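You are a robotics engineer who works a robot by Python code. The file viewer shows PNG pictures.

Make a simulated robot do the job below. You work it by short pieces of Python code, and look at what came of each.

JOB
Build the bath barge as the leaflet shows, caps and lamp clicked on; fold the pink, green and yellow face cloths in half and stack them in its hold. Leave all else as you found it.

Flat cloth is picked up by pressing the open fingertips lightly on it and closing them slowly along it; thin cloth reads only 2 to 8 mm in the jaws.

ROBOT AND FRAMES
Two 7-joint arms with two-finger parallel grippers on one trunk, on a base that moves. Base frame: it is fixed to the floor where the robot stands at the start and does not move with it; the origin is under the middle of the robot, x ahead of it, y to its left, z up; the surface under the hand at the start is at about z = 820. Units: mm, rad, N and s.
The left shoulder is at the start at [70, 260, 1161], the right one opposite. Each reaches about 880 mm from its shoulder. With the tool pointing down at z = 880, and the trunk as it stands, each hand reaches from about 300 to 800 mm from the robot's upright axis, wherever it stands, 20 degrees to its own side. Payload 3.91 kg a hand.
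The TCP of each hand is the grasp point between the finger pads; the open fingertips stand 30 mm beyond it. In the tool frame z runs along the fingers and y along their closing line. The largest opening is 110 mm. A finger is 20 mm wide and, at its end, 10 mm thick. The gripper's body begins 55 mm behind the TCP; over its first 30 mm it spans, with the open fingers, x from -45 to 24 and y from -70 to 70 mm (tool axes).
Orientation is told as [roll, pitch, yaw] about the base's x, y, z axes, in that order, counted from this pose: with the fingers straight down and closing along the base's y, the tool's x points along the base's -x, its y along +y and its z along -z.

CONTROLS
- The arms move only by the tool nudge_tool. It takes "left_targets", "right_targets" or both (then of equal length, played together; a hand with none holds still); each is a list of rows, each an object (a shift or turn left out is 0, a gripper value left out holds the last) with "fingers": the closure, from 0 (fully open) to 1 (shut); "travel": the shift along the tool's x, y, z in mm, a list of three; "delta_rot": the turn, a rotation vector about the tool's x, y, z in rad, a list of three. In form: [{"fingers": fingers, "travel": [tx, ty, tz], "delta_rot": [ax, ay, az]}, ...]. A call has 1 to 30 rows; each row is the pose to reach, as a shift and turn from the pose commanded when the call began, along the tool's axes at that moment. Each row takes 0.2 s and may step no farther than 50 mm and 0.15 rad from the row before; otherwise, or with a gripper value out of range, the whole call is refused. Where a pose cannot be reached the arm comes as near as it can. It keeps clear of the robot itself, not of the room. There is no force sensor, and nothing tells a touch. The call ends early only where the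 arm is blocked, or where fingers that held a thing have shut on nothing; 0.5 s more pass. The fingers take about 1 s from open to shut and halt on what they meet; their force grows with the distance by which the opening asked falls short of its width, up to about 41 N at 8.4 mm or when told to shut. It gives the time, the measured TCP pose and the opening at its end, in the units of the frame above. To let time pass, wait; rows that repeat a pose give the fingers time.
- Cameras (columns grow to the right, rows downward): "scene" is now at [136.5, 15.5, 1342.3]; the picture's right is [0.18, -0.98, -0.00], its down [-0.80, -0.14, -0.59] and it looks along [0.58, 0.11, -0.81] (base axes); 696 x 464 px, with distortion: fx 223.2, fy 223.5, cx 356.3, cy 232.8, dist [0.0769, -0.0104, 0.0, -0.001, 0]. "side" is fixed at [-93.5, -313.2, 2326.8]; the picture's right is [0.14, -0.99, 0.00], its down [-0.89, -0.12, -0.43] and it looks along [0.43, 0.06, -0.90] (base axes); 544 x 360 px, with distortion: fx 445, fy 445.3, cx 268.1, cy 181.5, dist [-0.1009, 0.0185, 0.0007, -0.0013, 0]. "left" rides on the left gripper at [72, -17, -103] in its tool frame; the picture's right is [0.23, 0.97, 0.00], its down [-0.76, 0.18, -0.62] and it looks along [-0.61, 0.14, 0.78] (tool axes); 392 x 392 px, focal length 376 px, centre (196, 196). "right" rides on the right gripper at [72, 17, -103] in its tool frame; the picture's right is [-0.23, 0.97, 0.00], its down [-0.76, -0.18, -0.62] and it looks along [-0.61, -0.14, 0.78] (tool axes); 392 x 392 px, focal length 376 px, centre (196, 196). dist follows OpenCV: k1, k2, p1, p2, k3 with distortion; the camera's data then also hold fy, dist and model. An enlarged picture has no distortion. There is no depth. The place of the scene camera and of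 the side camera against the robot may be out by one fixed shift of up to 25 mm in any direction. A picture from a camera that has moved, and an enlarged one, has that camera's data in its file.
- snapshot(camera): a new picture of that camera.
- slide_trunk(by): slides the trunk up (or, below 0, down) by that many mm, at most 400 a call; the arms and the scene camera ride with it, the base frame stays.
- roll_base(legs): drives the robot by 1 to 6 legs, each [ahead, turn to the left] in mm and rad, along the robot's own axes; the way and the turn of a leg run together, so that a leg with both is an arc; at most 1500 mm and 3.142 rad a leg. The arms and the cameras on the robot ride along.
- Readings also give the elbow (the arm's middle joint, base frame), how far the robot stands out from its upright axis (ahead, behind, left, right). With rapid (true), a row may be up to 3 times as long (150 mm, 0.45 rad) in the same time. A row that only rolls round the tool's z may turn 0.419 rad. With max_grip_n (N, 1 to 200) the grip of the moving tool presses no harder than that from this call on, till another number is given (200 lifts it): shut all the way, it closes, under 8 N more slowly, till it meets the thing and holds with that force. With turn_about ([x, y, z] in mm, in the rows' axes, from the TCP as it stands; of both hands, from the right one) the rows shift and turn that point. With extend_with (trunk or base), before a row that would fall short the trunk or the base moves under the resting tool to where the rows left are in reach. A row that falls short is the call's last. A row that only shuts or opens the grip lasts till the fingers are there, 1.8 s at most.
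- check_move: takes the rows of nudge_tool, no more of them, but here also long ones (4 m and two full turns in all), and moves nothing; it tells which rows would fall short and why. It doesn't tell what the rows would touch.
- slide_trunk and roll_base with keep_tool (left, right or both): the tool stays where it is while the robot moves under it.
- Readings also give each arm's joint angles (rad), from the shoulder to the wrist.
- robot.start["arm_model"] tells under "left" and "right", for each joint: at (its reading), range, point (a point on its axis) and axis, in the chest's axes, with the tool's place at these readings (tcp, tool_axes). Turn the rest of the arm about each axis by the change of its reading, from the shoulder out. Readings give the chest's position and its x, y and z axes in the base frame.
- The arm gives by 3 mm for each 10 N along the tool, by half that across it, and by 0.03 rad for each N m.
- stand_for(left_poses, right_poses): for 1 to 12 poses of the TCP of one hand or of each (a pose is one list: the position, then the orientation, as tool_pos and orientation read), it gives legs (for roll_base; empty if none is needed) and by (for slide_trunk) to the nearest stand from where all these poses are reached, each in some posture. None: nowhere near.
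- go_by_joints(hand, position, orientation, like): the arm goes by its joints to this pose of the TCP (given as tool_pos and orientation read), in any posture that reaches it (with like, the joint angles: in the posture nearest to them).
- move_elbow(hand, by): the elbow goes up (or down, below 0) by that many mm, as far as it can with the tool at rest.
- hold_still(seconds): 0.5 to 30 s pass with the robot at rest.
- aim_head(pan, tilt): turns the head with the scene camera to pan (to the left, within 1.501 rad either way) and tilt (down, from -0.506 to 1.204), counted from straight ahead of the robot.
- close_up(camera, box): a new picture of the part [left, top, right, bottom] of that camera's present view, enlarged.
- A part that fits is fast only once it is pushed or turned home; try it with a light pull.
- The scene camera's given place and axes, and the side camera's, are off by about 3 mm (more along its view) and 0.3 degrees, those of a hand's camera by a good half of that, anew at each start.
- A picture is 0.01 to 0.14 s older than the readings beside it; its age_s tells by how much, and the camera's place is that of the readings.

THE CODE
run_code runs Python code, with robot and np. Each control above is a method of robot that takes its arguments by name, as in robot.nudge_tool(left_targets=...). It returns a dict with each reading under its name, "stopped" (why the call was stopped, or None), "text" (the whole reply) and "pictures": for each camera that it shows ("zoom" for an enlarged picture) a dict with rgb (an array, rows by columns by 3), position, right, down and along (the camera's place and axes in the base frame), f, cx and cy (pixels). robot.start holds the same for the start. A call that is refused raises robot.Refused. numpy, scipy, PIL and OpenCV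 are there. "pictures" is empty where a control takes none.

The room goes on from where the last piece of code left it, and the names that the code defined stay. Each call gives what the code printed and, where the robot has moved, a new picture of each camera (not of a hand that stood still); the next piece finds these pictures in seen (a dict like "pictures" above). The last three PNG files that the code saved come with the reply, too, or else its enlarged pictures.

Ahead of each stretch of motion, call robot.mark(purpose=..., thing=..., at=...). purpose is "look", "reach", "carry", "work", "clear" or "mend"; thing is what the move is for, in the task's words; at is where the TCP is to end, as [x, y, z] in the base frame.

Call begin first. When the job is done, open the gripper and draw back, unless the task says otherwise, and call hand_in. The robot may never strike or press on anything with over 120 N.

Request:
begin()

```text
The code runs in /workdir/runs/start0.
time: 0.0
left_tool_pos: [574.4, 274.4, 1069.7]
left_orientation: [0.002, 0.0, 0.0]
left_opening: 110.0
left_joint angles: [2.239, 0.433, -2.241, 1.527, -1.25, 0.611, 2.559]
left_elbow: [360.0, 397.0, 1365.0]
right_tool_pos: [379.0, -507.3, 1075.9]
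right_orientation: [0.0, 0.0, 0.0]
right_opening: 110.0
right_joint angles: [-0.199, 2.168, 0.257, 2.021, -1.304, 0.527, 2.232]
right_elbow: [143.0, -569.0, 1370.0]
trunk travel left (down, up): [-671.0, 269.0]
robot x, y, heading: [0.3, 1.0, 0.003]
stands out: [630.0, 280.0, 480.0, 650.0]
chest position: [0.2, -0.2, 1161.2]
chest axes: [[1.0, 0.0, -0.0002], [0.0, 1.0, 0.0001], [0.0002, -0.0001, 1.0]]
head pan, tilt: [0.18, 0.944]
at 0 s; pictures: scene, right, left, side
```

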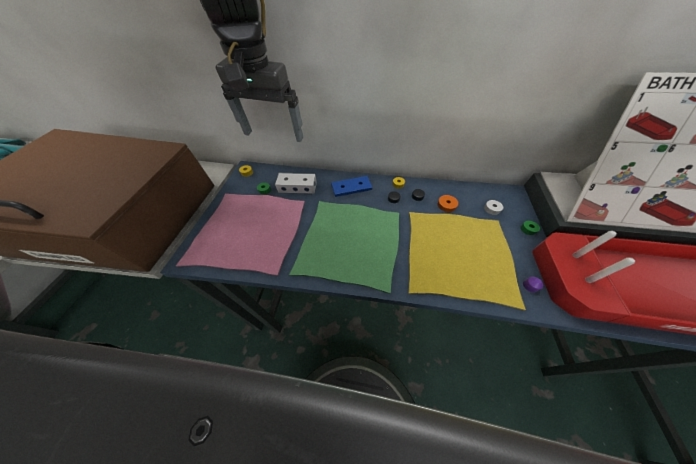

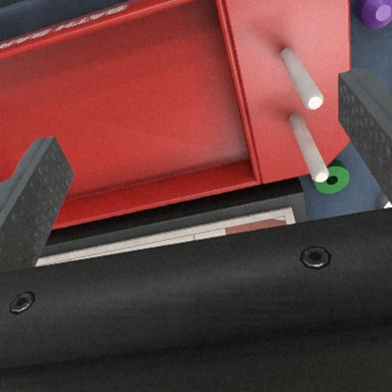

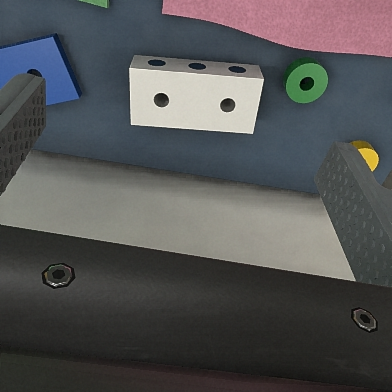

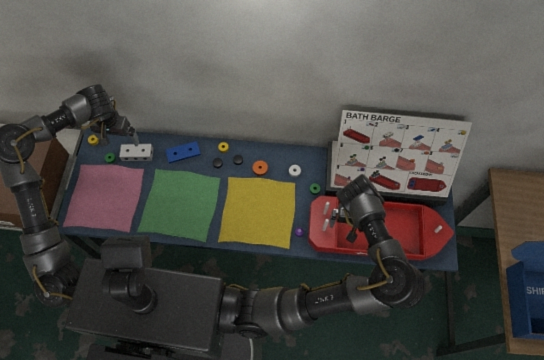

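```python
import pprint, os
from PIL import Image
print(os.getcwd())
pprint.pprint({k:v for k,v in robot.start.items() if k not in('pictures',)})
for k,p in robot.start['pictures'].items():
    print(k,{a:b for a,b in p.items() if a!='rgb'}, p['rgb'].shape)
r=robot.close_up(camera='side',box=[330,100,480,205])
z=r['pictures']['zoom']; print({a:b for a,b in z.items() if a!='rgb'}, z['rgb'].shape)
Image.fromarray(z['rgb']).save('leaf_side.png')
r=robot.close_up(camera='scene',box=[550,60,696,240])
z=r['pictures']['zoom']; Image.fromarray(z['rgb']).save('leaf_scene.png')
```

```text
/workdir/runs/start0
{'arm_model': {'left': {'at': [2.23891,
                               0.43232,
                               -2.2403,
                               1.52681,
                               -1.25018,
                               0.61121,
                               2.55935],
                        'axis': [[0.0, -1.0, 0.0001],
                                 [-0.6197, 0.0001, 0.7848],
                                 [-0.7126, -0.419, -0.5626],
                                 [0.2819, 0.5634, -0.7766],
                                 [-0.6837, -0.45, -0.5746],
                                 [-0.5501, 0.8351, 0.0004],
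                                 [-0.0005, -0.0008, 1.0]],
                        'point': [[69.8, 187.9, 0.1],
                                  [69.8, 260.3, 0.1],
                                  [150.7, 307.8, 63.9],
                                  [359.4, 396.7, 204.2],
                                  [536.8, 249.9, 162.0],
                                  [574.0, 274.4, 98.6],
                                  [574.0, 274.5, 43.6]],
                        'range': [[-1.15192, 2.96706],
                                  [-0.40143, 2.56563],
                                  [-2.56563, 2.56563],
                                  [0.03491, 2.51327],
                                  [-1.46608, 1.46608],
                                  [-2.00713, 2.00713],
                                  [-3.00197, 3.00197]],
                        'slides': [False,
                                   False,
                                   False,
                                   False,
                                   False,
                                   False,
                                   False],
                        'tcp': [574.1, 274.6, -91.4],
                        'tool_axes': [[-1.0, -0.0002, -0.0005],
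                                      [-0.0002, 1.0, 0.0008],
                                      [0.0005, 0.0008, -1.0]]},
               'right': {'at': [-0.19967,
                                2.16822,
                                0.25604,
                                2.02109,
                                -1.30428,
                                0.52622,
                                2.23228],
                         'axis': [[0.0, -1.0, 0.0001],
                                  [-0.9802, 0.0, 0.1981],
                                  [0.1115, -0.8267, 0.5515],
                                  [-0.0897, 0.5443, 0.8341],
                                  [0.531, -0.6823, 0.5024],
                                  [0.7892, 0.6142, -0.0001],
                                  [0.0, -0.0001, -1.0]],
                         'point': [[69.8, -187.7, 0.1],
                                   [69.8, -260.0, 0.1],
                                   [82.5, -353.9, 62.7],
                                   [142.7, -568.4, 209.2],
                                   [354.7, -476.3, 171.9],
                                   [378.6, -507.1, 104.9],
                                   [378.6, -507.1, 49.9]],
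                         'range': [[-1.15192, 2.96706],
                                   [-0.40143, 2.56563],
                                   [-2.56563, 2.56563],
                                   [0.03491, 2.51327],
                                   [-1.46608, 1.46608],
                                   [-2.00713, 2.00713],
                                   [-3.00197, 3.00197]],
                         'slides': [False,
                                    False,
                                    False,
                                    False,
                                    False,
                                    False,
                                    False],
                         'tcp': [378.6, -507.1, -85.1],
                         'tool_axes': [[-1.0, 0.0002, 0.0],
                                       [0.0002, 1.0, -0.0001],
                                       [0.0, -0.0001, -1.0]]}},
 'chest axes': [[1.0, 0.0, -0.0002],
                [0.0, 1.0, 0.0001],
                [0.0002, -0.0001, 1.0]],
 'chest position': [0.2, -0.2, 1161.2],
 'head pan, tilt': [0.18, 0.944],
 'left_elbow': [360.0, 397.0, 1365.0],
 'left_joint angles': [2.239, 0.433, -2.241, 1.527, -1.25, 0.611, 2.559],
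 'left_opening': 110.0,
 'left_orientation': [0.002, 0.0, 0.0],
 'left_tool_pos': [574.4, 274.4, 1069.7],
 'right_elbow': [143.0, -569.0, 1370.0],
 'right_joint angles': [-0.199, 2.168, 0.257, 2.021, -1.304, 0.527, 2.232],
 'right_opening': 110.0,
 'right_orientation': [0.0, 0.0, 0.0],
 'right_tool_pos': [379.0, -507.3, 1075.9],
 'robot x, y, heading': [0.3, 1.0, 0.003],
 'stands out': [630.0, 280.0, 480.0, 650.0],
 'stopped': None,
 'text': 'time: 0.0\n'
         'left_tool_pos: [574.4, 274.4, 1069.7]\n'
         'left_orientation: [0.002, 0.0, 0.0]\n'
         'left_opening: 110.0\n'
         'left_joint angles: [2.239, 0.433, -2.241, 1.527, -1.25, 0.611, '
         '2.559]\n'
         'left_elbow: [360.0, 397.0, 1365.0]\n'
         'right_tool_pos: [379.0, -507.3, 1075.9]\n'
         'right_orientation: [0.0, 0.0, 0.0]\n'
         'right_opening: 110.0\n'
         'right_joint angles: [-0.199, 2.168, 0.257, 2.021, -1.304, 0.527, '
         '2.232]\n'
         'right_elbow: [143.0, -569.0, 1370.0]\n'
         'trunk travel left (down, up): [-671.0, 269.0]\n'
         'robot x, y, heading: [0.3, 1.0, 0.003]\n'
         'stands out: [630.0, 280.0, 480.0, 650.0]\n'
         'chest position: [0.2, -0.2, 1161.2]\n'
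         'chest axes: [[1.0, 0.0, -0.0002], [0.0, 1.0, 0.0001], [0.0002, '
         '-0.0001, 1.0]]\n'
         'head pan, tilt: [0.18, 0.944]',
 'time': 0.0,
 'trunk travel left (down, up)': [-671.0, 269.0]}
scene {'position': array([ 136.5,   15.5, 1342.3]), 'right': array([ 1.790e-01, -9.839e-01, -1.000e-04]), 'down': array([-0.797 , -0.1449, -0.5864]), 'along': array([ 0.5769,  0.1051, -0.81  ]), 'f': 223.2, 'cx': 356.3, 'cy': 232.8, 'fy': 223.5, 'dist': array([ 0.0769, -0.0104,  0.    , -0.001 ,  0.    ]), 'model': 'radial', 'age_s': 0.039} (464, 696, 3)
right {'position': array([ 306.1, -489.6, 1179.9]), 'right': array([2.262e-01, 9.741e-01, 8.000e-04]), 'down': array([ 0.7615, -0.1774,  0.6236]), 'along': array([ 0.6075, -0.1404, -0.7818]), 'f': 375.6, 'cx': 196.0, 'cy': 196.0, 'age_s': 0.047} (392, 392, 3)
left {'position': array([ 502.2,  257. , 1172.8]), 'right': array([-0.2287,  0.9735,  0.0012]), 'down': array([0.7609, 0.178 , 0.624 ]), 'along': array([ 0.6073,  0.1436, -0.7814]), 'f': 375.6, 'cx': 196.0, 'cy': 196.0, 'age_s': 0.031} (392, 392, 3)
side {'position': array([ -93.5, -313.2, 2326.8]), 'right': array([ 0.1356, -0.9908,  0.    ]), 'down': array([-0.8942, -0.1224, -0.4306]), 'along': array([ 0.4266,  0.0584, -0.9026]), 'f': 445.0, 'cx': 268.1, 'cy': 181.5, 'fy': 445.3, 'dist': array([-0.1009,  0.0185,  0.0007, -0.0013,  0.    ]), 'model': 'radial', 'age_s': 0.044} (360, 544, 3)
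{'position': array([ -93.5, -313.2, 2326.8]), 'right': array([ 0.1356, -0.9908,  0.    ]), 'down': array([-0.8942, -0.1224, -0.4306]), 'along': array([ 0.4266,  0.0584, -0.9026]), 'f': 1477.6, 'cx': -193.2, 'cy': 278.5, 'age_s': 0.044} (358, 544, 3)
at 0 s; pictures: leaf_side.png, leaf_scene.png
```

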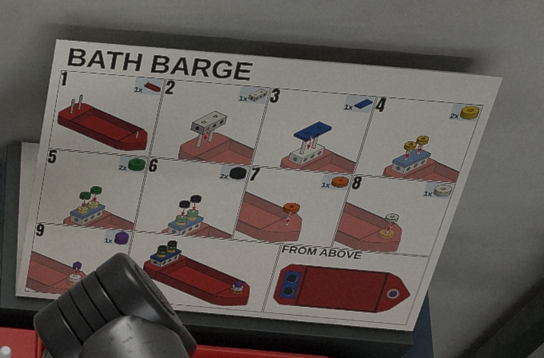

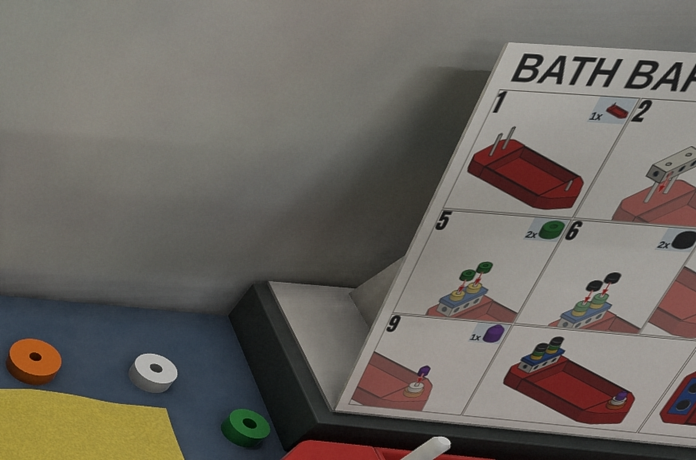

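```python
def zoom(cam,box,name=None):
    r=robot.close_up(camera=cam,box=box); z=r['pictures']['zoom']
    if name: Image.fromarray(z['rgb']).save(name)
    return z
def tile(zs,name,cols=2):
    ims=[Image.fromarray(z['rgb'] if isinstance(z,dict) else z) for z in zs]
    w=max(i.width for i in ims);h=max(i.height for i in ims)
    rows=(len(ims)+cols-1)//cols
    o=Image.new('RGB',(w*cols,h*rows))
    for k,i in enumerate(ims): o.paste(i,((k%cols)*w,(k//cols)*h))
    o.save(name)
zs=[zoom('side',b) for b in ([340,112,410,158],[402,114,472,160],[336,145,406,191],[398,153,468,199])]
tile(zs,'a.png')
zs=[zoom('scene',b) for b in ([615,85,696,145],[595,135,696,200],[565,175,696,235])]
tile(zs,'b.png')
```

```text
at 0 s; pictures: a.png, b.png
```

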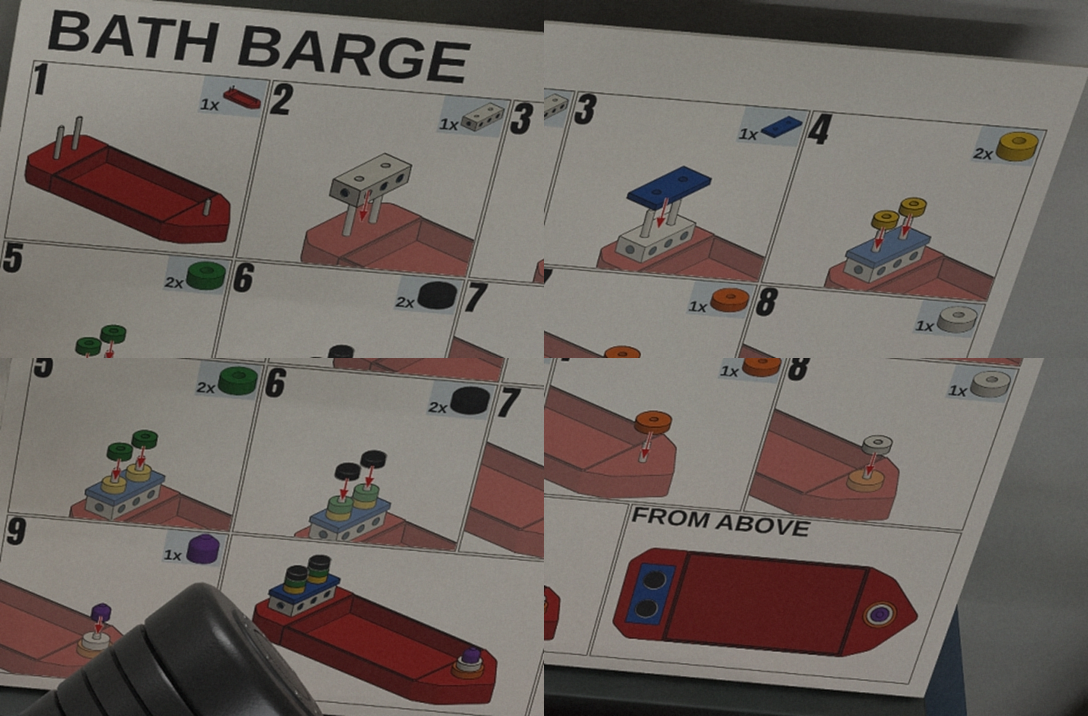

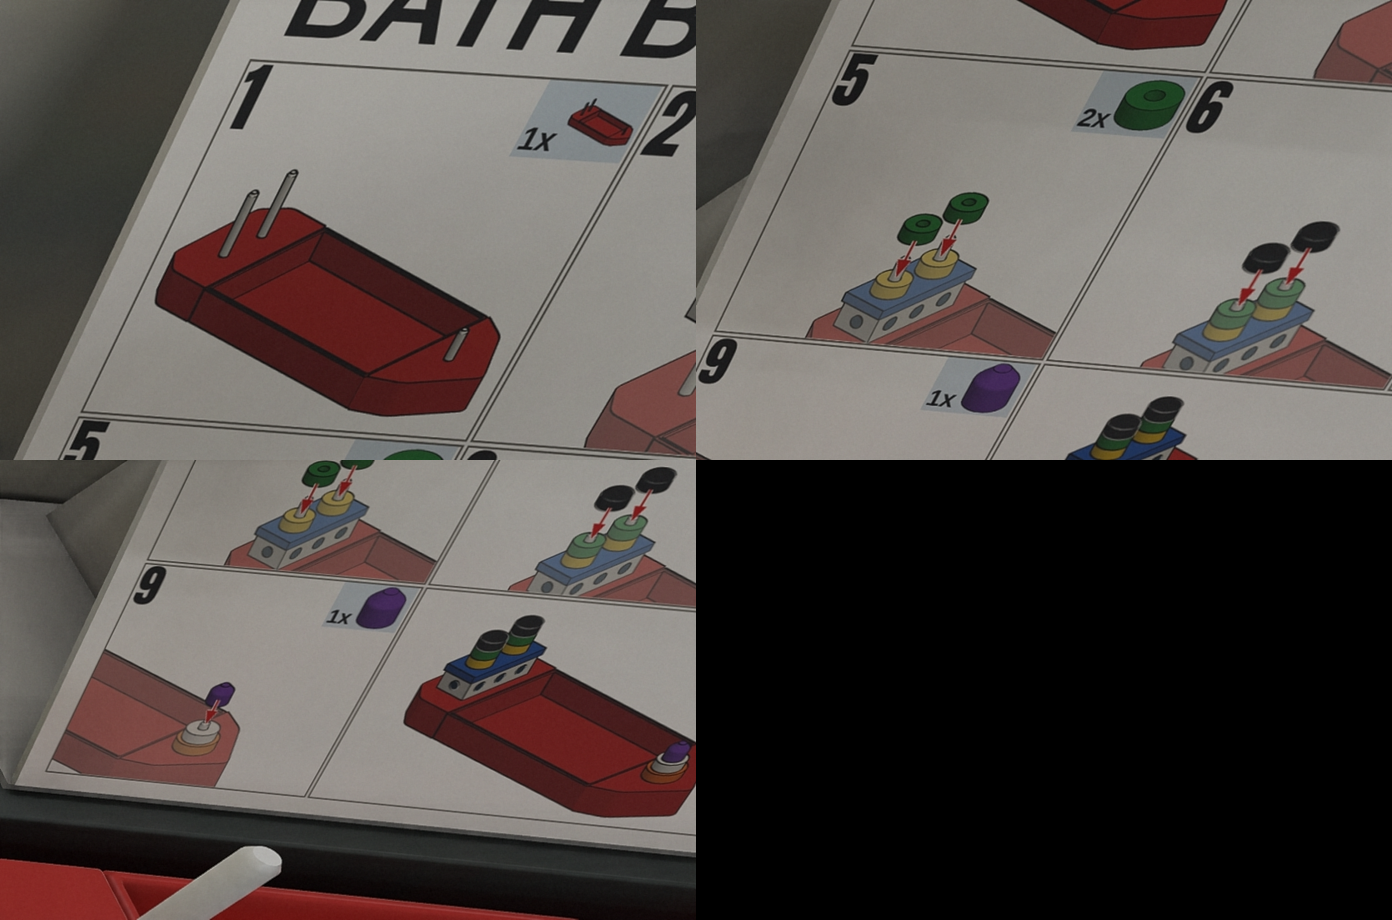

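```python
Z={}
Z['s1']=zoom('scene',[225,150,335,215]);Z['s2']=zoom('scene',[325,160,435,225]);Z['s3']=zoom('scene',[425,180,545,250]);Z['s4']=zoom('scene',[510,215,650,315])
tile([Z['s1'],Z['s2'],Z['s3'],Z['s4']],'a.png')
Z['d1']=zoom('side',[75,120,165,180]);Z['d2']=zoom('side',[160,125,250,185]);Z['d3']=zoom('side',[245,150,335,210]);Z['d4']=zoom('side',[285,185,375,260]);Z['d5']=zoom('side',[375,190,465,265]);Z['d6']=zoom('side',[55,150,310,260])
tile([Z['d%d'%i] for i in range(1,7)],'b.png')
```

```text
at 0 s; pictures: a.png, b.png
```

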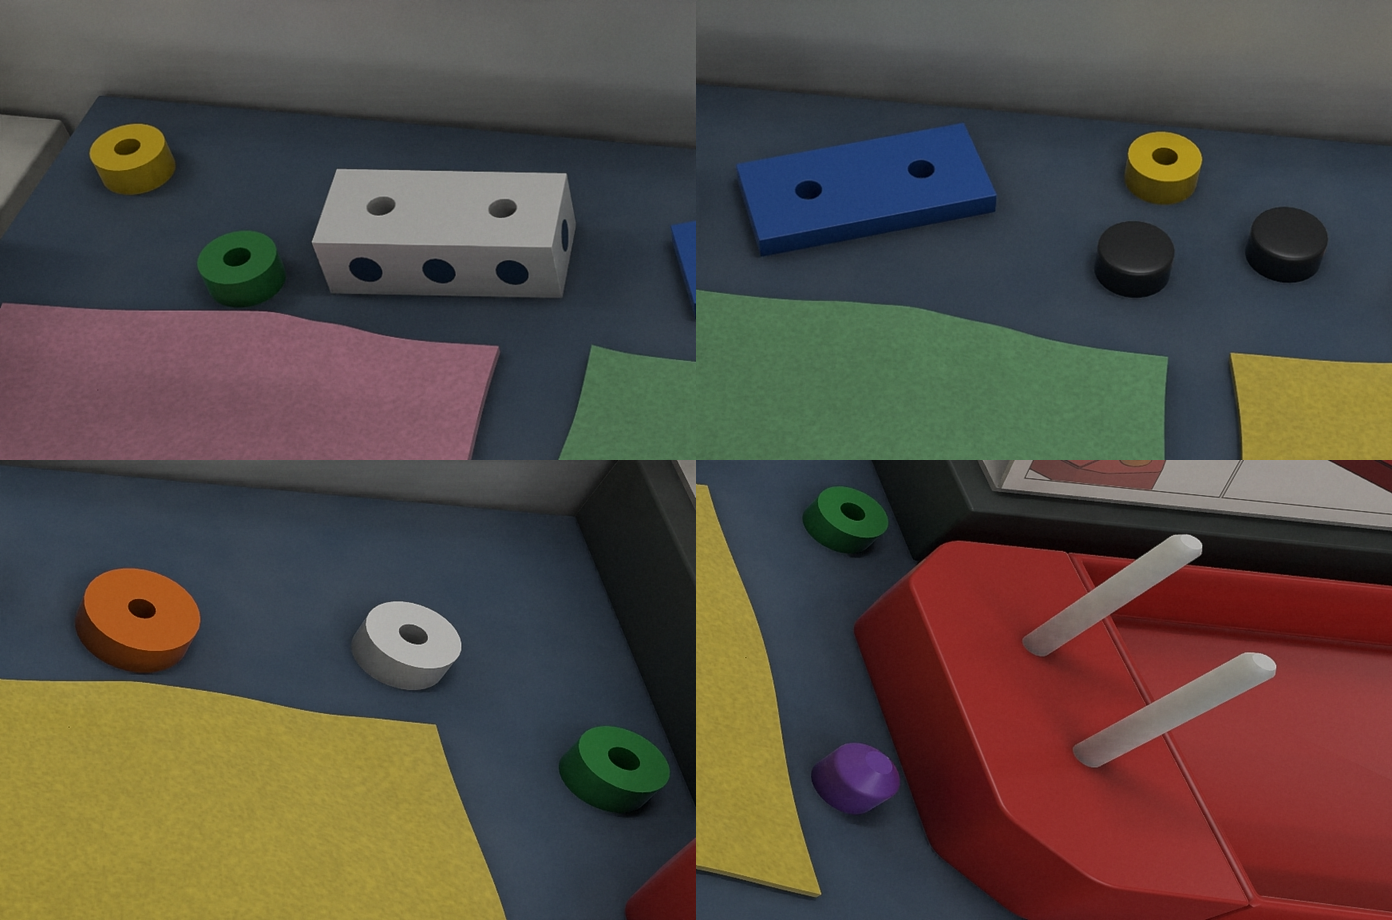

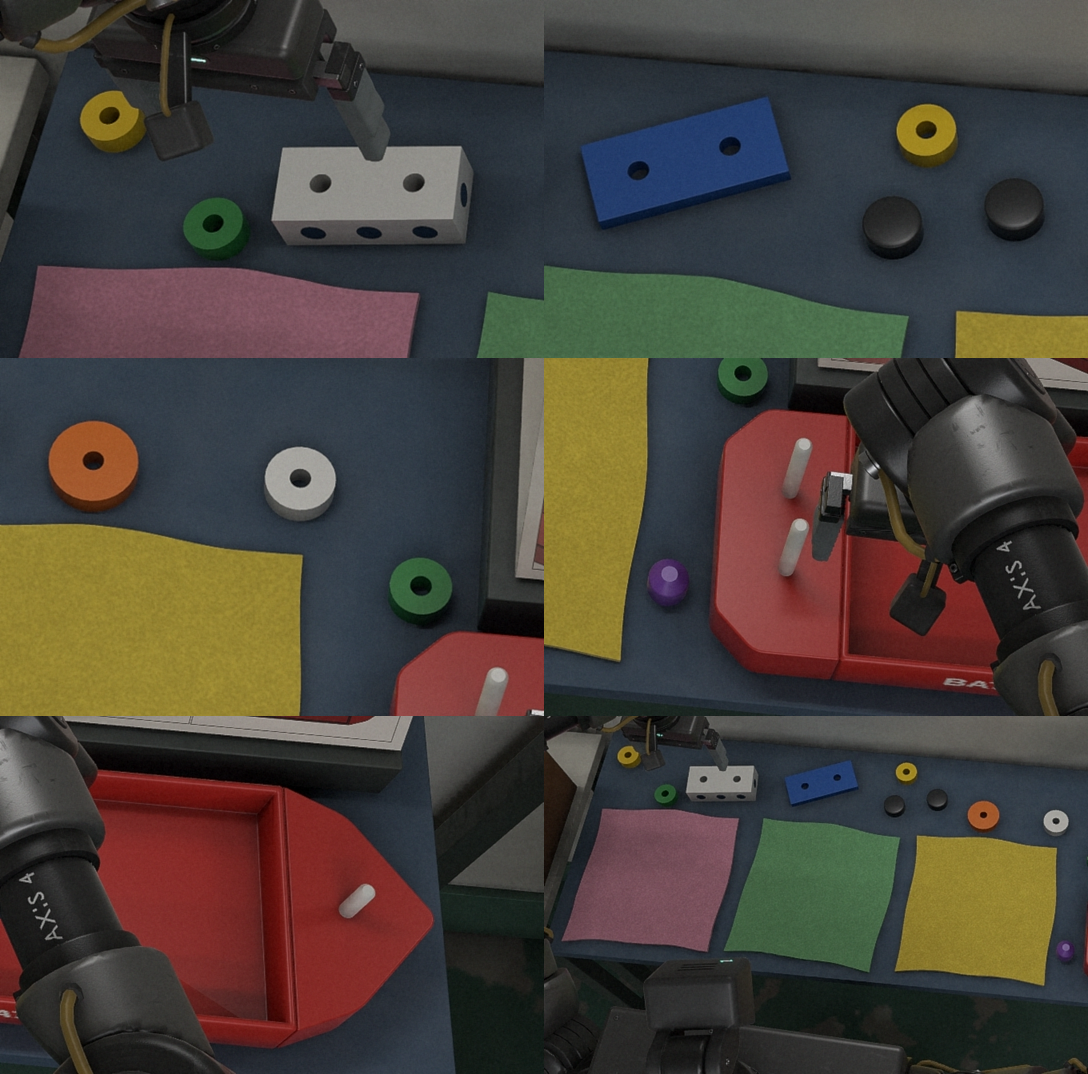

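```python
import cv2
from scipy.spatial.transform import Rotation as Rot
from scipy.optimize import least_squares
def ray(p,u,v):
    f=p['f'];fy=p.get('fy',f)
    if 'dist' in p and p['dist'] is not None:
        K=np.array([[f,0,p['cx']],[0,fy,p['cy']],[0,0,1.]])
        x,y=cv2.undistortPointsIter(np.array([[[u,v]]],float),K,np.array(p['dist'],float),None,None,(3,100,1e-9))[0,0]
    else: x,y=(u-p['cx'])/f,(v-p['cy'])/fy
    d=x*np.array(p['right'])+y*np.array(p['down'])+np.array(p['along'])
    return np.array(p['position'],float),d/np.linalg.norm(d)
def atz(p,u,v,z):
    o,d=ray(p,u,v);return o+d*(z-o[2])/d[2]
def proj(p,X):
    X=np.asarray(X,float)-np.array(p['position'])
    x=X@np.array(p['right'])/(X@np.array(p['along']));y=X@np.array(p['down'])/(X@np.array(p['along']))
    if 'dist' in p and p['dist'] is not None:
        k1,k2,p1,p2,k3=p['dist'];r2=x*x+y*y;g=1+k1*r2+k2*r2**2+k3*r2**3
        x,y=x*g+2*p1*x*y+p2*(r2+2*x*x),y*g+p1*(r2+2*y*y)+2*p2*x*y
    return np.stack([p['f']*x+p['cx'],p.get('fy',p['f'])*y+p['cy']],-1)
def tri(obs):
    A=np.zeros((3,3));b=np.zeros(3);rs=[ray(*o) for o in obs]
    for o,d in rs:
        M=np.eye(3)-np.outer(d,d);A+=M;b+=M@o
    X=np.linalg.solve(A,b)
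    return X,[float(np.linalg.norm(np.cross(X-o,d)).round(2)) for o,d in rs]
np.set_printoptions(precision=2,suppress=True,linewidth=150)
Z['l1']=zoom('left',[110,20,280,190]);Z['l2']=zoom('left',[260,40,392,180]);Z['l3']=zoom('left',[0,0,130,130])
Z['r1']=zoom('right',[240,20,392,210]);Z['r2']=zoom('right',[300,0,392,60]);Z['r3']=zoom('right',[0,0,280,260])
tile([Z[k] for k in ('l1','l2','l3','r1','r2','r3')],'a.png',3)
for k in Z: print(k,Z[k]['rgb'].shape,Z[k]['f'],Z[k]['cx'],Z[k]['cy'])
```

```text
s1 (460, 696, 3) 1453.6 833.1 552.5
s2 (460, 696, 3) 1421.2 199.0 484.1
s3 (460, 696, 3) 1378.1 -419.9 338.2
s4 (460, 696, 3) 1065.6 -650.4 82.3
d1 (358, 544, 3) 2595.4 1148.1 366.9
d2 (358, 544, 3) 2641.0 648.6 337.7
d3 (358, 544, 3) 2652.4 140.5 188.1
d4 (358, 544, 3) 2107.9 -23.9 -16.6
d5 (358, 544, 3) 2072.2 -449.1 -39.7
d6 (358, 544, 3) 929.7 456.0 128.9
l1 (392, 392, 3) 866.1 198.3 405.8
l2 (392, 392, 3) 1051.7 -156.8 436.8
l3 (392, 392, 3) 1132.6 591.0 591.0
r1 (392, 392, 3) 774.9 -12.4 363.1
r2 (392, 392, 3) 1600.4 -443.1 835.1
r3 (392, 392, 3) 525.8 274.4 274.4
at 0 s; pictures: a.png
```

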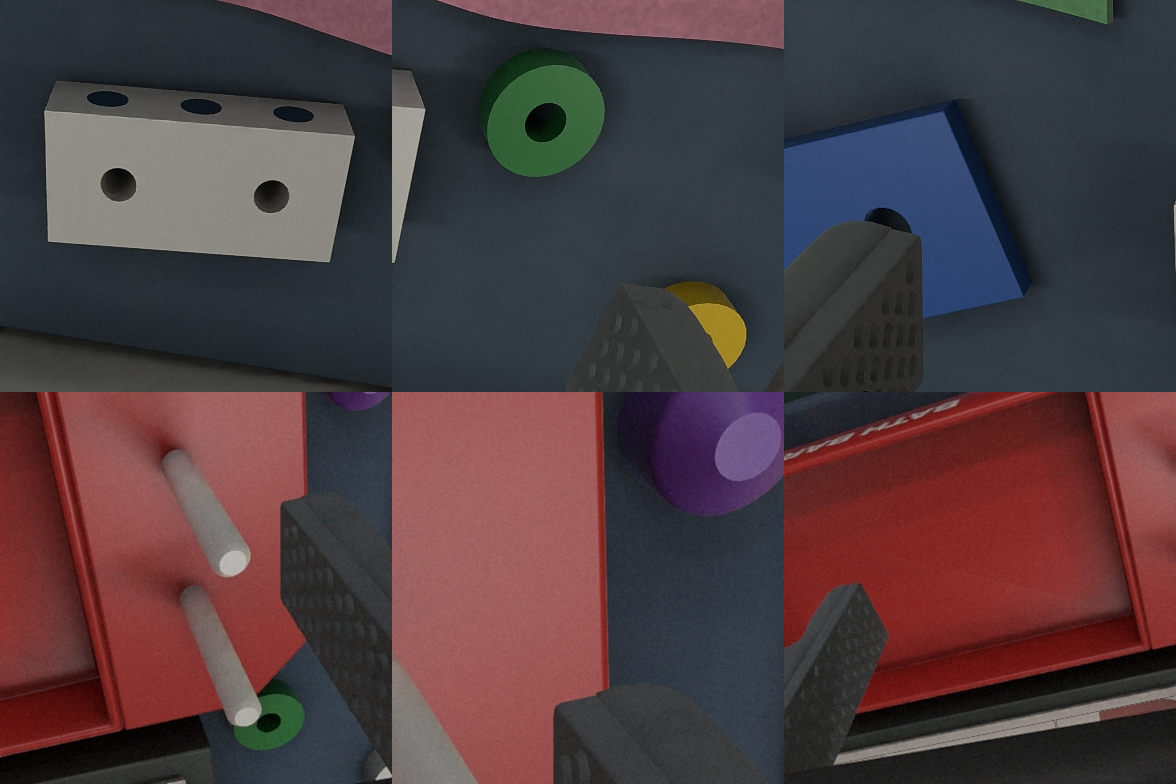

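```python
camof=lambda k:{'s':'scene','d':'side','l':'left','r':'right'}[k[0]]
OBS={
'cabL':[('s1',380,205),('d1',320,183),('l1',271,196)],
'cabR':[('s1',502,208),('d1',413,183),('l1',118,184)],
'cFL':[('s1',336,169),('d1',282,148),('l1',330,262)],
'cFR':[('s1',567,174),('d1',461,147),('l1',48,241)],
'cNR':[('s1',552,247),('d1',453,221),('l1',45,111)],
'cNL':[('s1',313,242),('d1',272,220),('l1',354,135)],
'cNLb':[('s1',329,292),('d1',286,245),('l1',344,104)],
'cNRb':[('s1',562,297),('d1',465,243),('l1',56,81)],
'g1':[('s1',237,257),('d1',213,223),('l2',153,122)],
'pegF':[('s4',491,85),('d4',260,87),('r1',246,324)],
'pegN':[('s4',563,205),('d4',256,167),('r1',232,170)],
'g2':[('s3',623,298),('d3',420,227),('r1',268,330)],
'lamp':[('s4',182,303),('d4',125,215),('r2',356,54)],
'y1':[('s1',127,147),('d1',109,116)],
'y2':[('s2',468,156),('d2',382,129)],
'roofL':[('s2',112,189),('d2',94,170)],
'roofR':[('s2',225,169),('d2',186,146)],
'rFL':[('s2',42,164),('d2',37,147),('l3',241,295)],
'rNL':[('s2',62,241),('d2',54,219),('l3',161,111)],
'rFR':[('s2',268,124),('d2',224,97)],
'rNR':[('s2',300,197),('d2',245,171)],
'or':[('s3',141,148),('d3',93,102)],
'wh':[('s3',413,174),('d3',300,120)],
'k1':[('s2',439,248),('d2',348,222)],
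'k2':[('s2',592,234),('d2',471,204)],
}
def adj(p,d):
    q=dict(p);R=Rot.from_rotvec(d[3:6]).as_matrix()
    q['position']=np.array(p['position'])+d[:3]
    for a in('right','down','along'):q[a]=R@np.array(p[a])
    return q
names=list(OBS);cams=['scene','side','left','right']
X0=np.array([tri([(Z[k],u,v) for k,u,v in OBS[n]])[0] for n in names])
def res(x):
    C={c:x[6*i:6*i+6] for i,c in enumerate(cams)};P=x[24:].reshape(-1,3);r=[]
    for n,X in zip(names,P):
        for k,u,v in OBS[n]: r+=list((proj(adj(Z[k],C[camof(k)]),X)-[u,v])/1.0)
    for c in cams:
        s=(14,0.005) if c in('scene','side') else (1.5,0.003)
        r+=list(C[c][:3]/s[0])+list(C[c][3:]/s[1])
    return np.array(r)
sol=least_squares(res,np.r_[np.zeros(24),X0.ravel()])
CAL={c:sol.x[6*i:6*i+6] for i,c in enumerate(cams)}
for c in cams: print(c,CAL[c][:3],np.degrees(CAL[c][3:]))
PT=dict(zip(names,sol.x[24:].reshape(-1,3)))
for n in names: print(n,PT[n],X0[names.index(n)])
print(np.sqrt(np.mean(sol.fun**2)))
```

```text
scene [ -4.35 -10.49  -4.6 ] [-0.05  0.35 -0.32]
side [ -5.61  -3.75 -11.26] [-0.13  0.25  0.08]
left [-0.78  0.45  0.03] [0.02 0.03 0.04]
right [ 0.9  -0.29  0.15] [ 0.04 -0.21 -0.13]
cabL [637.72 319.37 857.51] [635.17 320.12 879.81]
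cabR [646.67 260.36 856.84] [644.23 263.23 878.6 ]
cFL [660.69 351.47 856.18] [659.38 352.62 875.44]
cFR [678.01 236.88 855.43] [676.2  241.   875.01]
cNR [625.18 229.08 855.36] [623.04 232.79 877.38]
cNL [607.6  342.64 856.75] [605.41 342.1  880.06]
cNLb [607.05 343.41 824.28] [604.24 342.36 849.73]
cNRb [625.13 229.07 822.78] [623.16 232.71 846.14]
g1 [608.92 387.86 838.75] [607.68 386.86 860.65]
pegF [ 483.11 -437.62  959.47] [ 497.74 -434.41  952.89]
pegN [ 423.38 -440.2   959.29] [ 435.21 -436.67  954.73]
g2 [ 588.65 -396.85  837.17] [ 606.74 -392.54  826.92]
lamp [ 414.6  -358.46  850.57] [ 425.4  -353.22  846.25]
y1 [677.16 478.77 839.02] [699.09 500.94 834.  ]
y2 [715.   -33.83 836.61] [741.9  -21.91 827.57]
roofL [661.39 143.56 834.13] [689.68 161.1  820.91]
roofR [687.22  89.28 833.16] [715.38 104.92 821.27]
rFL [673.9  184.16 832.72] [672.77 189.53 852.47]
rNL [621.67 160.19 834.06] [622.02 166.56 853.85]
rFR [726.58  72.61 832.48] [754.78  87.6  822.07]
rNR [675.49  48.47 831.13] [703.3   62.88 819.25]
or [ 646.45 -186.24  837.11] [ 670.03 -178.08  830.07]
wh [ 651.87 -315.97  836.92] [ 673.77 -309.87  832.4 ]
k1 [645.97 -24.31 836.19] [672.38 -12.23 825.11]
k2 [670.51 -98.74 834.46] [695.88 -88.66 825.68]
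0.4650332459764158
at 0 s; pictures: none, as the robot has not moved
```

```python
S0=adj(robot.start['pictures']['scene'],CAL['scene']);D0=adj(robot.start['pictures']['side'],CAL['side'])
def ortho(p,x0,x1,y0,y1,z,s=1.0):
    xs=np.arange(x1,x0,-1/s);ys=np.arange(y1,y0,-1/s)
    G=np.stack(list(np.meshgrid(xs,ys,indexing='ij'))+[np.full((len(xs),len(ys)),z)],-1)
    uv=proj(p,G.reshape(-1,3)).reshape(len(xs),len(ys),2).astype(np.float32)
    return cv2.remap(p['rgb'],uv[...,0],uv[...,1],cv2.INTER_CUBIC)
def grid(im,x0,x1,y0,y1,s,step=100):
    im=np.ascontiguousarray(im).copy()
    for x in range(int(np.ceil(x0/step))*step,int(x1),step):
        v=int((x1-x)*s);cv2.line(im,(0,v),(im.shape[1],v),(255,255,255),1);cv2.putText(im,str(x),(2,v-2),0,0.4,(255,255,0))
    for y in range(int(np.ceil(y0/step))*step,int(y1),step):
        u=int((y1-y)*s);cv2.line(im,(u,0),(u,im.shape[0]),(255,255,255),1);cv2.putText(im,str(y),(u+2,10),0,0.4,(255,255,0))
    return im
a=grid(ortho(D0,-200,900,-1400,700,822,0.7),-200,900,-1400,700,0.7)
Image.fromarray(a).save('a.png')
b=grid(ortho(S0,250,850,-900,700,822,0.9),250,850,-900,700,0.9)
Image.fromarray(b).save('b.png')
```

```text
at 0 s; pictures: a.png, b.png
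```

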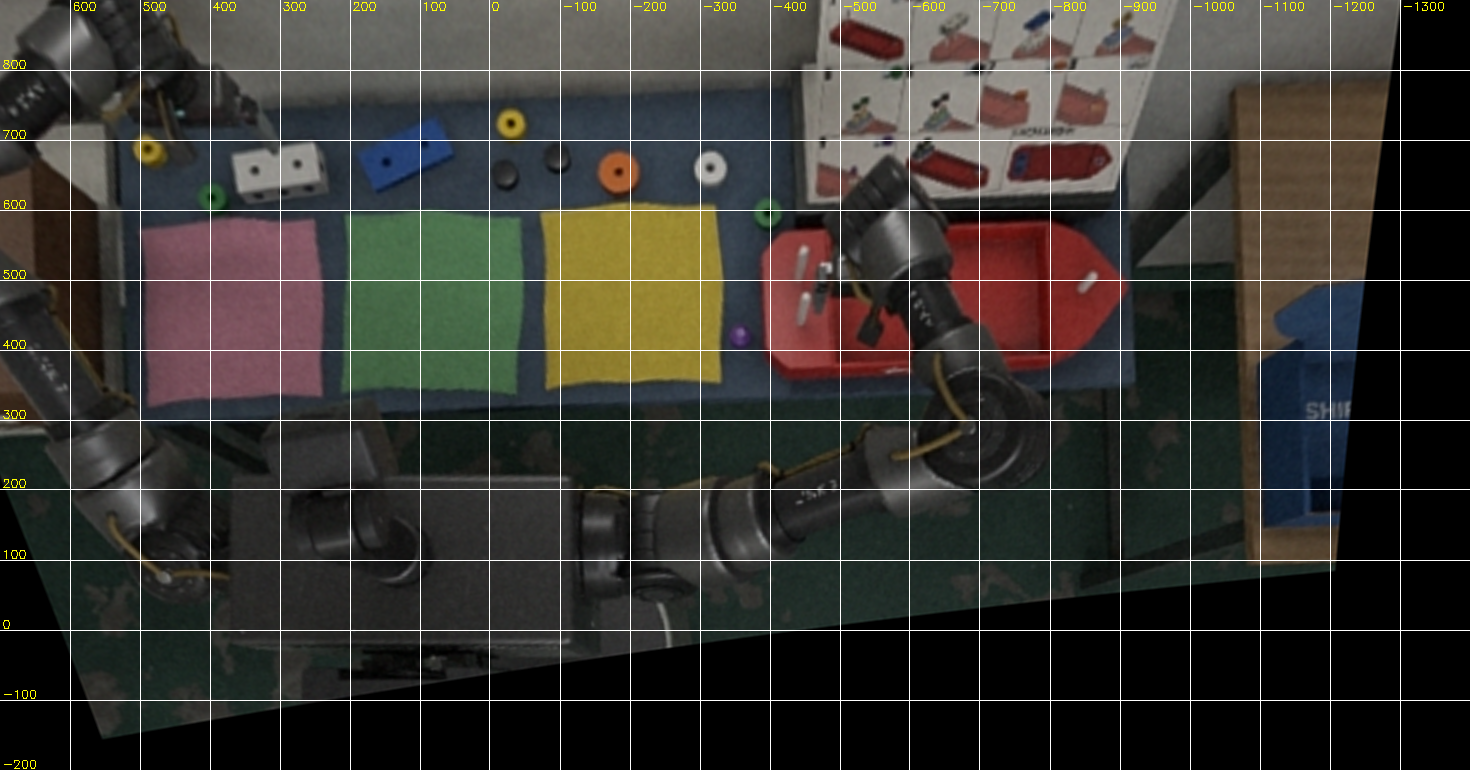

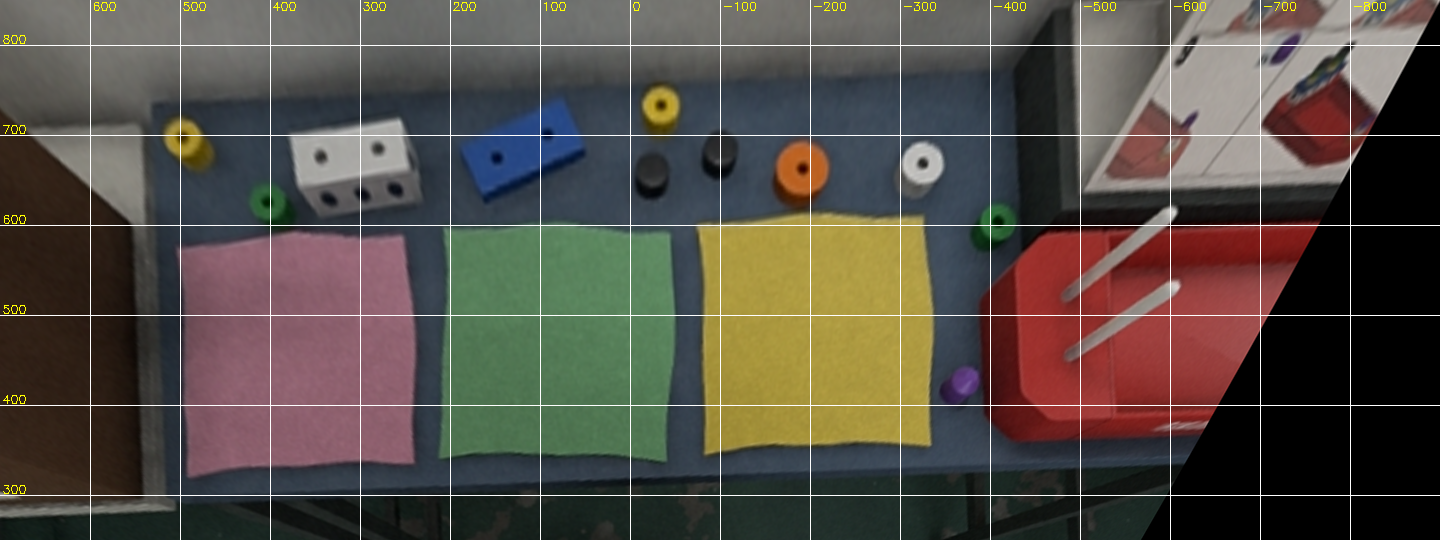

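```python
za=zoom('side',[440,190,520,270]);zb=zoom('scene',[0,250,130,350]);zc=zoom('scene',[240,290,480,440]);zd=zoom('scene',[0,110,260,290])
tile([za,zb,zc,zd],'a.png')
AM=robot.start['arm_model']
def rotm(a,t):
    K=np.array([[0,-a[2],a[1]],[a[2],0,-a[0]],[-a[1],a[0],0]]);return np.eye(3)+np.sin(t)*K+(1-np.cos(t))*K@K
MD={h:dict(at=np.array(AM[h]['at']),ax=np.array([np.array(a)/np.linalg.norm(a) for a in AM[h]['axis']]),pt=np.array(AM[h]['point']),rng=np.array(AM[h]['range']),tcp=np.array(AM[h]['tcp']),R=Rot.from_matrix(np.array(AM[h]['tool_axes']).T).as_matrix()) for h in('left','right')}
def fk(h,q,full=False):
    m=MD[h];R=np.eye(3);t=np.zeros(3);pts=[];axs=[]
    for i in range(7):
        pts.append(R@m['pt'][i]+t);axs.append(R@m['ax'][i])
        Ri=rotm(m['ax'][i],q[i]-m['at'][i]);t=t+R@(m['pt'][i]-Ri@m['pt'][i]);R=R@Ri
    p=R@m['tcp']+t
    return (p,R@m['R'],np.array(pts),np.array(axs)) if full else (p,R@m['R'])
R0=np.diag([-1.,1,-1])
def RO(roll=0,pitch=0,yaw=0): return Rot.from_euler('xyz',[roll,pitch,yaw]).as_matrix()@R0
def Rz(a): return rotm([0,0,1],a)
def ik(h,p,R,q0,base=(0,0,0,1161),it=60,marg=0.03):
    B=Rz(base[2]);p=B.T@(np.array(p,float)-[base[0],base[1],base[3]]);R=B.T@R
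    q=np.array(q0,float);lo,hi=MD[h]['rng'].T;lo=lo+marg;hi=hi-marg
    for _ in range(it):
        P,Q,pts,axs=fk(h,q,True)
        e=np.r_[(p-P)/300,Rot.from_matrix(R@Q.T).as_rotvec()]
        if np.linalg.norm(e)<1e-4:break
        J=np.vstack([np.cross(axs,P-pts).T/300,axs.T]);w=np.ones(7)
        for _k in range(3):
            Jw=J*w;dq=w*(Jw.T@np.linalg.solve(Jw@Jw.T+1e-3*np.eye(6),e))
            bad=((q<=lo+1e-9)&(dq<0))|((q>=hi-1e-9)&(dq>0))
            if not bad.any():break
            w[bad]=0
        dq*=min(1,0.25/max(abs(dq).max(),1e-9));q=np.clip(q+dq,lo,hi)
    P,Q,pts,axs=fk(h,q,True)
    return q,np.linalg.norm(p-P)+300*np.linalg.norm(Rot.from_matrix(R@Q.T).as_rotvec()),(B@pts.T).T+[base[0],base[1],base[3]]
for h in MD:
    p,R,pts,axs=fk(h,np.zeros(7),True);print(h,p,'\n',R,'\n',pts,'\n',axs)
```

```text
left [  69.96  260.1  -877.8 ] 
 [[-1. -0.  0.]
 [-0.  1. -0.]
 [-0. -0. -1.]] 
 [[  69.8   187.9     0.1 ]
 [  69.81  260.3     0.09]
 [  69.78  260.24 -113.36]
 [ 100.85  260.26 -378.27]
 [  69.92  260.17 -610.32]
 [  69.9   260.19 -687.8 ]
 [  69.9   260.12 -742.8 ]] 
 [[ 0. -1.  0.]
 [ 1.  0.  0.]
 [-0.  0.  1.]
 [ 0. -1.  0.]
 [ 1.  0.  0.]
 [ 0. -1.  0.]
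 [-0.  0.  1.]]
right [  70.02 -260.1  -877.88] 
 [[-1. -0.  0.]
 [-0.  1. -0.]
 [-0. -0. -1.]] 
 [[  69.8  -187.7     0.1 ]
 [  69.8  -260.      0.1 ]
 [  69.88 -259.99 -113.47]
 [ 100.95 -260.07 -378.29]
 [  69.99 -260.11 -610.37]
 [  69.96 -260.07 -687.88]
 [  69.98 -260.09 -742.88]] 
 [[ 0. -1.  0.]
 [-1. -0. -0.]
 [ 0. -0. -1.]
 [ 0. -1.  0.]
 [-1. -0. -0.]
 [ 0. -1.  0.]
 [ 0. -0. -1.]]
at 0 s; pictures: a.png
```

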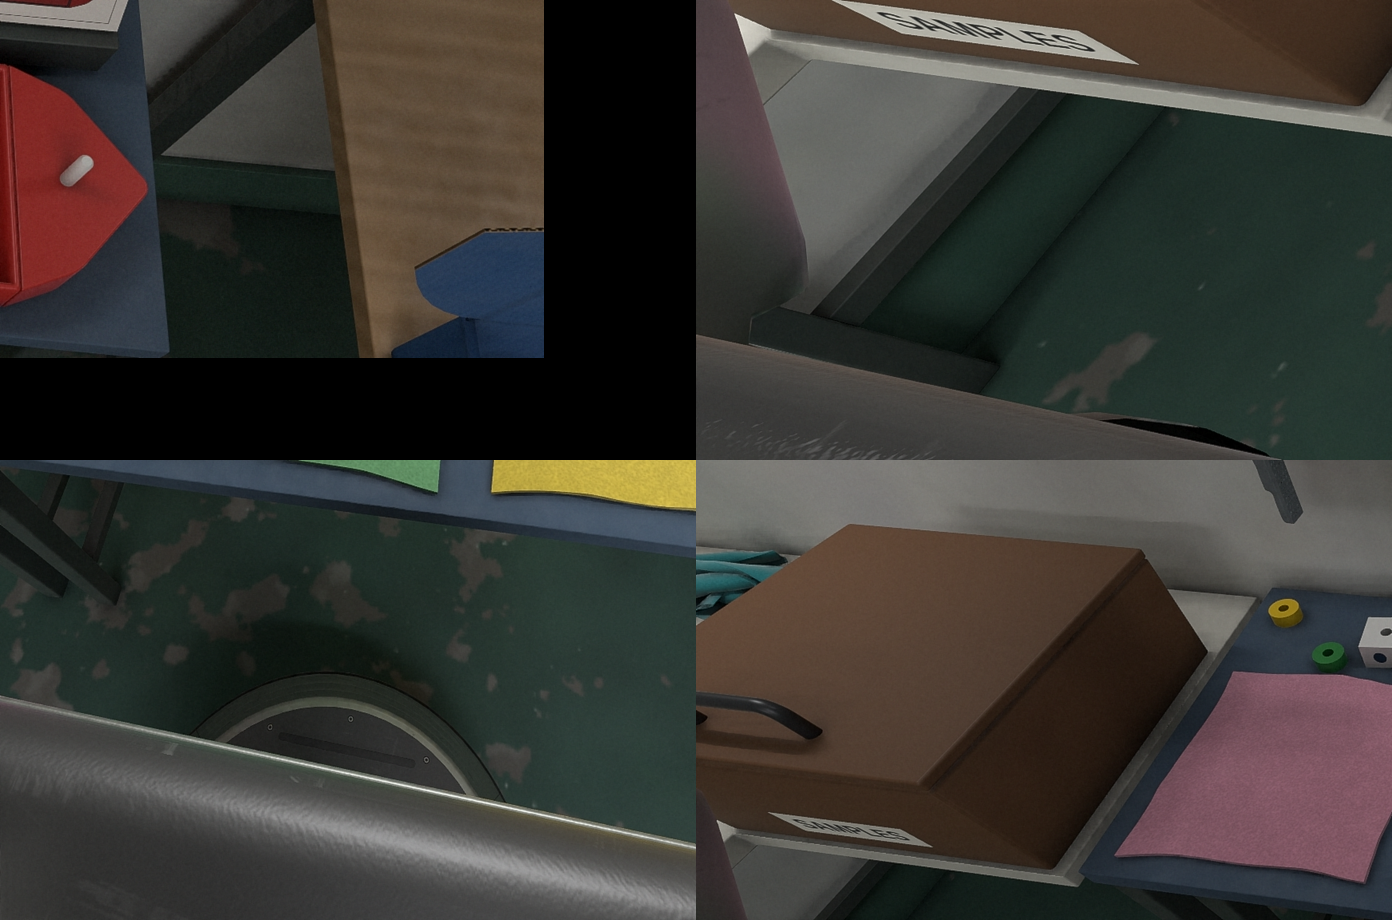

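```python
A=lambda k:adj(Z[k] if isinstance(k,str) else k,CAL[camof(k)])
zad=adj(za,CAL['side'])
print('skirting foot',atz(zad,165,200,0),atz(zad,335,213,0))
# hull
print('peg feet',tri([(A('s4'),341,183),(A('d4'),247,135),(A('r1'),190,205)]),tri([(A('s4'),392,295),(A('d4'),243,212),(A('r1'),173,68)]))
print('hold corner near-stern',tri([(A('s4'),557,445),(A('d4'),296,297)]), 'far-stern',tri([(A('s4'),385,100),(A('r1'),100,288)]))
for z in (865,870,875): print(z,'bow peg foot',atz(A('d5'),348,193,z),'hold bow corners',atz(A('d5'),277,78,z),atz(A('d5'),291,307,z))
for z in (905,910,915,920): print(z,'bow top',atz(A('d5'),367,176,z))
# leaflet corners
print('leaflet low-left', tri([(adj(robot.start['pictures']['scene'],CAL['scene']),566.5,221),(D0,329.5,186.5)]))
print('leaflet top-left', tri([(S0,644.5,72.5),(D0,342.5,105.5)]))
print('case top corners', tri([(S0,187,143.5),(D0,52,139)]))
qL=np.array(robot.start['left_joint angles']);qR=np.array(robot.start['right_joint angles'])
def chain(h,q,base,wps,n=8,verbose=True):
    # wps: (name,p,yaw)
    p0,Rr=fk(h,q);B=Rz(base[2]);p0=B@p0+[base[0],base[1],base[3]];y0=Rot.from_matrix(B@Rr@R0.T).as_euler('xyz')[2]
    for nm,p,y in wps:
        p=np.array(p,float)
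        for t in np.linspace(0,1,n+1)[1:]:
            q,e,pts=ik(h,p0+(p-p0)*t,RO(yaw=y0+(y-y0)*t),q,base,marg=0.1)
        if verbose: print(nm,round(e,1),q,'elbow',pts[3].round())
        p0,y0=p,y
    return q
D=np.radians
for base in [(80,-130,-0.15,1161),(0,0,-0.8,1161)]:
  print(base)
  chain('left',qL,base,[('cab',[642,290,870],D(-81)),('peg',[453,-439,1010],D(-177)),('peg',[453,-439,920],D(-177)),('roof',[674,116,855],D(-65)),('y1',[677,479,855],D(-60)),('pegF',[483,-438,1000],D(-177))])
  chain('left',qL,base,[('cab',[642,290,870],D(-81)),('peg',[453,-439,1010],D(2)),('peg',[453,-439,920],D(2))])
```

```text
skirting foot [  799.68 -1259.74     0.  ] [  811.78 -1471.14     0.  ]
peg feet (array([ 482.5 , -438.91,  872.02]), [2.1, 1.6, 0.51]) (array([ 422.08, -441.2 ,  871.55]), [1.73, 0.67, 1.09])
hold corner near-stern (array([ 361.9 , -484.06,  872.2 ]), [1.31, 1.31]) far-stern (array([ 533.72, -481.46,  866.13]), [11.58, 11.58])
865 bow peg foot [ 471.79 -832.18  865.  ] hold bow corners [ 556.66 -781.43  865.  ] [ 379.12 -789.44  865.  ]
870 bow peg foot [ 469.82 -830.4   870.  ] hold bow corners [ 554.4  -779.83  870.  ] [ 377.48 -787.81  870.  ]
875 bow peg foot [ 467.85 -828.63  875.  ] hold bow corners [ 552.14 -778.22  875.  ] [ 375.83 -786.18  875.  ]
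905 bow top [ 470.9  -831.81  905.  ]
910 bow top [ 468.88 -829.99  910.  ]
915 bow top [ 466.86 -828.16  915.  ]
920 bow top [ 464.84 -826.34  920.  ]
leaflet low-left (array([ 581.26, -445.98,  879.82]), [0.89, 0.89])
leaflet top-left (array([ 748.46, -446.02, 1133.9 ]), [5.35, 5.35])
case top corners (array([596.39, 552.7 , 968.37]), [8.44, 8.44])
(80, -130, -0.15, 1161)
cab 0.0 [ 2.03  0.96 -2.47  1.65 -1.05  0.22  0.94] elbow [ 449.  380. 1243.]
peg 137.8 [ 1.86 -0.3  -1.52  1.43 -1.37  0.24  0.43] elbow [ 500.  -74. 1263.]
peg 141.2 [ 1.62 -0.3  -1.56  1.42 -1.37  0.03  0.36] elbow [ 514.  -76. 1180.]
roof 0.0 [ 1.64  0.7  -1.84  1.58 -1.34  0.05  1.46] elbow [ 525.  290. 1173.]
y1 0.0 [ 1.66  0.99 -2.11  0.72 -1.29  0.38  0.44] elbow [ 461.  380. 1166.]
pegF 134.1 [ 1.83 -0.3  -1.55  1.36 -1.37  0.23  0.34] elbow [ 503.  -74. 1253.]
cab 0.0 [ 2.03  0.96 -2.47  1.65 -1.05  0.22  0.94] elbow [ 449.  380. 1243.]
peg 230.6 [ 1.75 -0.3  -1.53  1.08 -1.37  0.3   2.9 ] elbow [ 509.  -75. 1227.]
peg 208.3 [ 1.45 -0.3  -1.44  1.1  -1.37 -0.06  2.9 ] elbow [ 513.  -76. 1122.]
(0, 0, -0.8, 1161)
cab 0.0 [ 1.25  1.82 -1.45  1.84 -1.37  0.02  0.98] elbow [ 463.  434. 1184.]
peg 327.5 [-1.05  2.47  1.22  2.07 -0.93  0.13  0.76] elbow [ 582.   81. 1307.]
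peg 346.6 [-1.05  2.47  1.05  2.09 -0.81  0.05  0.7 ] elbow [ 584.   82. 1303.]
roof 0.0 [-0.8   1.9   0.35  1.85 -1.06  0.1   1.72] elbow [ 570.  296. 1233.]
y1 0.0 [ 0.24  1.93 -1.36  1.34 -0.52  0.56  1.11] elbow [ 484.  398. 1265.]
pegF 320.6 [-1.05  2.47  1.18  2.03 -0.92  0.12  0.7 ] elbow [ 583.   81. 1306.]
cab 0.0 [ 1.25  1.82 -1.45  1.84 -1.37  0.02  0.98] elbow [ 463.  434. 1184.]
peg 438.7 [-1.05  2.47  1.3   1.65 -1.29  0.43  2.9 ] elbow [ 581.   82. 1310.]
peg 468.8 [-1.05  2.47  1.08  1.74 -1.05  0.35  2.9 ] elbow [ 584.   82. 1304.]
at 0 s; pictures: none, as the robot has not moved
```

```python
import time
def ikopt(h,p,R,q0,base=(0,0,0,1161),it=40,free7=False):
    # IK that also keeps away from joint limits; returns q, error, margin
    B=Rz(base[2]);p=B.T@(np.array(p,float)-[base[0],base[1],base[3]]);R=B.T@R
    q=np.array(q0,float);lo,hi=MD[h]['rng'].T
    for k in range(it):
        P,Q,pts,axs=fk(h,q,True)
        e=np.r_[(p-P)/300,Rot.from_matrix(R@Q.T).as_rotvec()]
        J=np.vstack([np.cross(axs,P-pts).T/300,axs.T])
        if free7: J=J[:5];e=np.r_[e[:3],np.cross(Q[:,2],R[:,2])[:2]]
        g=np.exp(-(q-lo)/0.15)-np.exp(-(hi-q)/0.15)
        Jp=J.T@np.linalg.inv(J@J.T+2e-4*np.eye(len(J)))
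        dq=Jp@e+(np.eye(7)-Jp@J)@g*(0.25 if k<it-8 else 0)
        dq*=min(1,0.3/max(abs(dq).max(),1e-9));q=np.clip(q+dq,lo+0.01,hi-0.01)
    P,Q,pts,axs=fk(h,q,True)
    err=np.linalg.norm(p-P)+300*(np.linalg.norm(np.cross(Q[:,2],R[:,2])) if free7 else np.linalg.norm(Rot.from_matrix(R@Q.T).as_rotvec()))
    return q,err,np.minimum(q-lo,hi-q)[:6].min(),(B@pts.T).T+[base[0],base[1],base[3]]
t=time.time()
seeds=[np.array([2.239,0.433,-2.241,1.527,-1.25,0.611,0]),np.array([0.6,0.6,-0.7,1.2,-0.8,-0.6,0]),np.array([-0.2,2.1,0.25,2,-1.3,0.5,0])]
for dz in (-160,-310,-420):
    print('dz',dz,' y:',list(range(700,-301,-100)))
    for x in range(750,249,-100):
        row=''
        for y in range(700,-301,-100):
            best=-1
            for s in seeds:
                q,e,m,_=ikopt('left',[x,y,1161+dz],R0,s,it=30,free7=True)
                if e<2: best=max(best,m)
            row+=' %5.2f'%best if best>=0 else '     .'
        print(x,row)
print(time.time()-t)
```

```text
dz -160  y: [700, 600, 500, 400, 300, 200, 100, 0, -100, -200, -300]
750      .     .     .     .  0.20  0.21     .     .     .     .     .
650      .  0.19     .  0.18  0.25  0.28  0.27  0.05     .     .     .
550   0.13  0.15  0.15  0.22  0.30  0.37  0.41  0.31     .     .     .
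450   0.34  0.35  0.32  0.24  0.31  0.38  0.46  0.37  0.13     .     .
350   0.42  0.42  0.32  0.10     .  0.01  0.14  0.37  0.13     .     .
250   0.42  0.38  0.05     .     .     .     .  0.12  0.05     .     .
dz -310  y: [700, 600, 500, 400, 300, 200, 100, 0, -100, -200, -300]
750      .     .     .     .  0.20     .     .     .     .     .     .
650      .  0.34  0.23  0.32  0.35  0.37  0.35  0.11     .     .     .
550   0.28  0.28  0.31  0.35  0.38  0.40  0.42  0.29     .     .     .
450   0.24  0.24  0.27  0.31  0.37  0.40  0.44  0.35  0.10     .     .
350   0.47  0.49  0.38  0.18  0.07  0.09  0.22  0.29  0.07     .     .
250   0.65  0.44  0.14     .     .     .     .  0.12     .     .     .
dz -420  y: [700, 600, 500, 400, 300, 200, 100, 0, -100, -200, -300]
750      .     .     .     .     .     .     .     .     .     .     .
650      .     .  0.35  0.38  0.41  0.40  0.26  0.11     .     .     .
550   0.19  0.42  0.44  0.43  0.43  0.43  0.43  0.26     .     .     .
450   0.43  0.45  0.44  0.43  0.42  0.41  0.42  0.32  0.09     .     .
350   0.44  0.44  0.44  0.39  0.30  0.31  0.39  0.29  0.07     .     .
250   0.75  0.62  0.35  0.14  0.03  0.04  0.18  0.14     .     .     .
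4.819322109222412
at 0 s; pictures: none, as the robot has not moved
```

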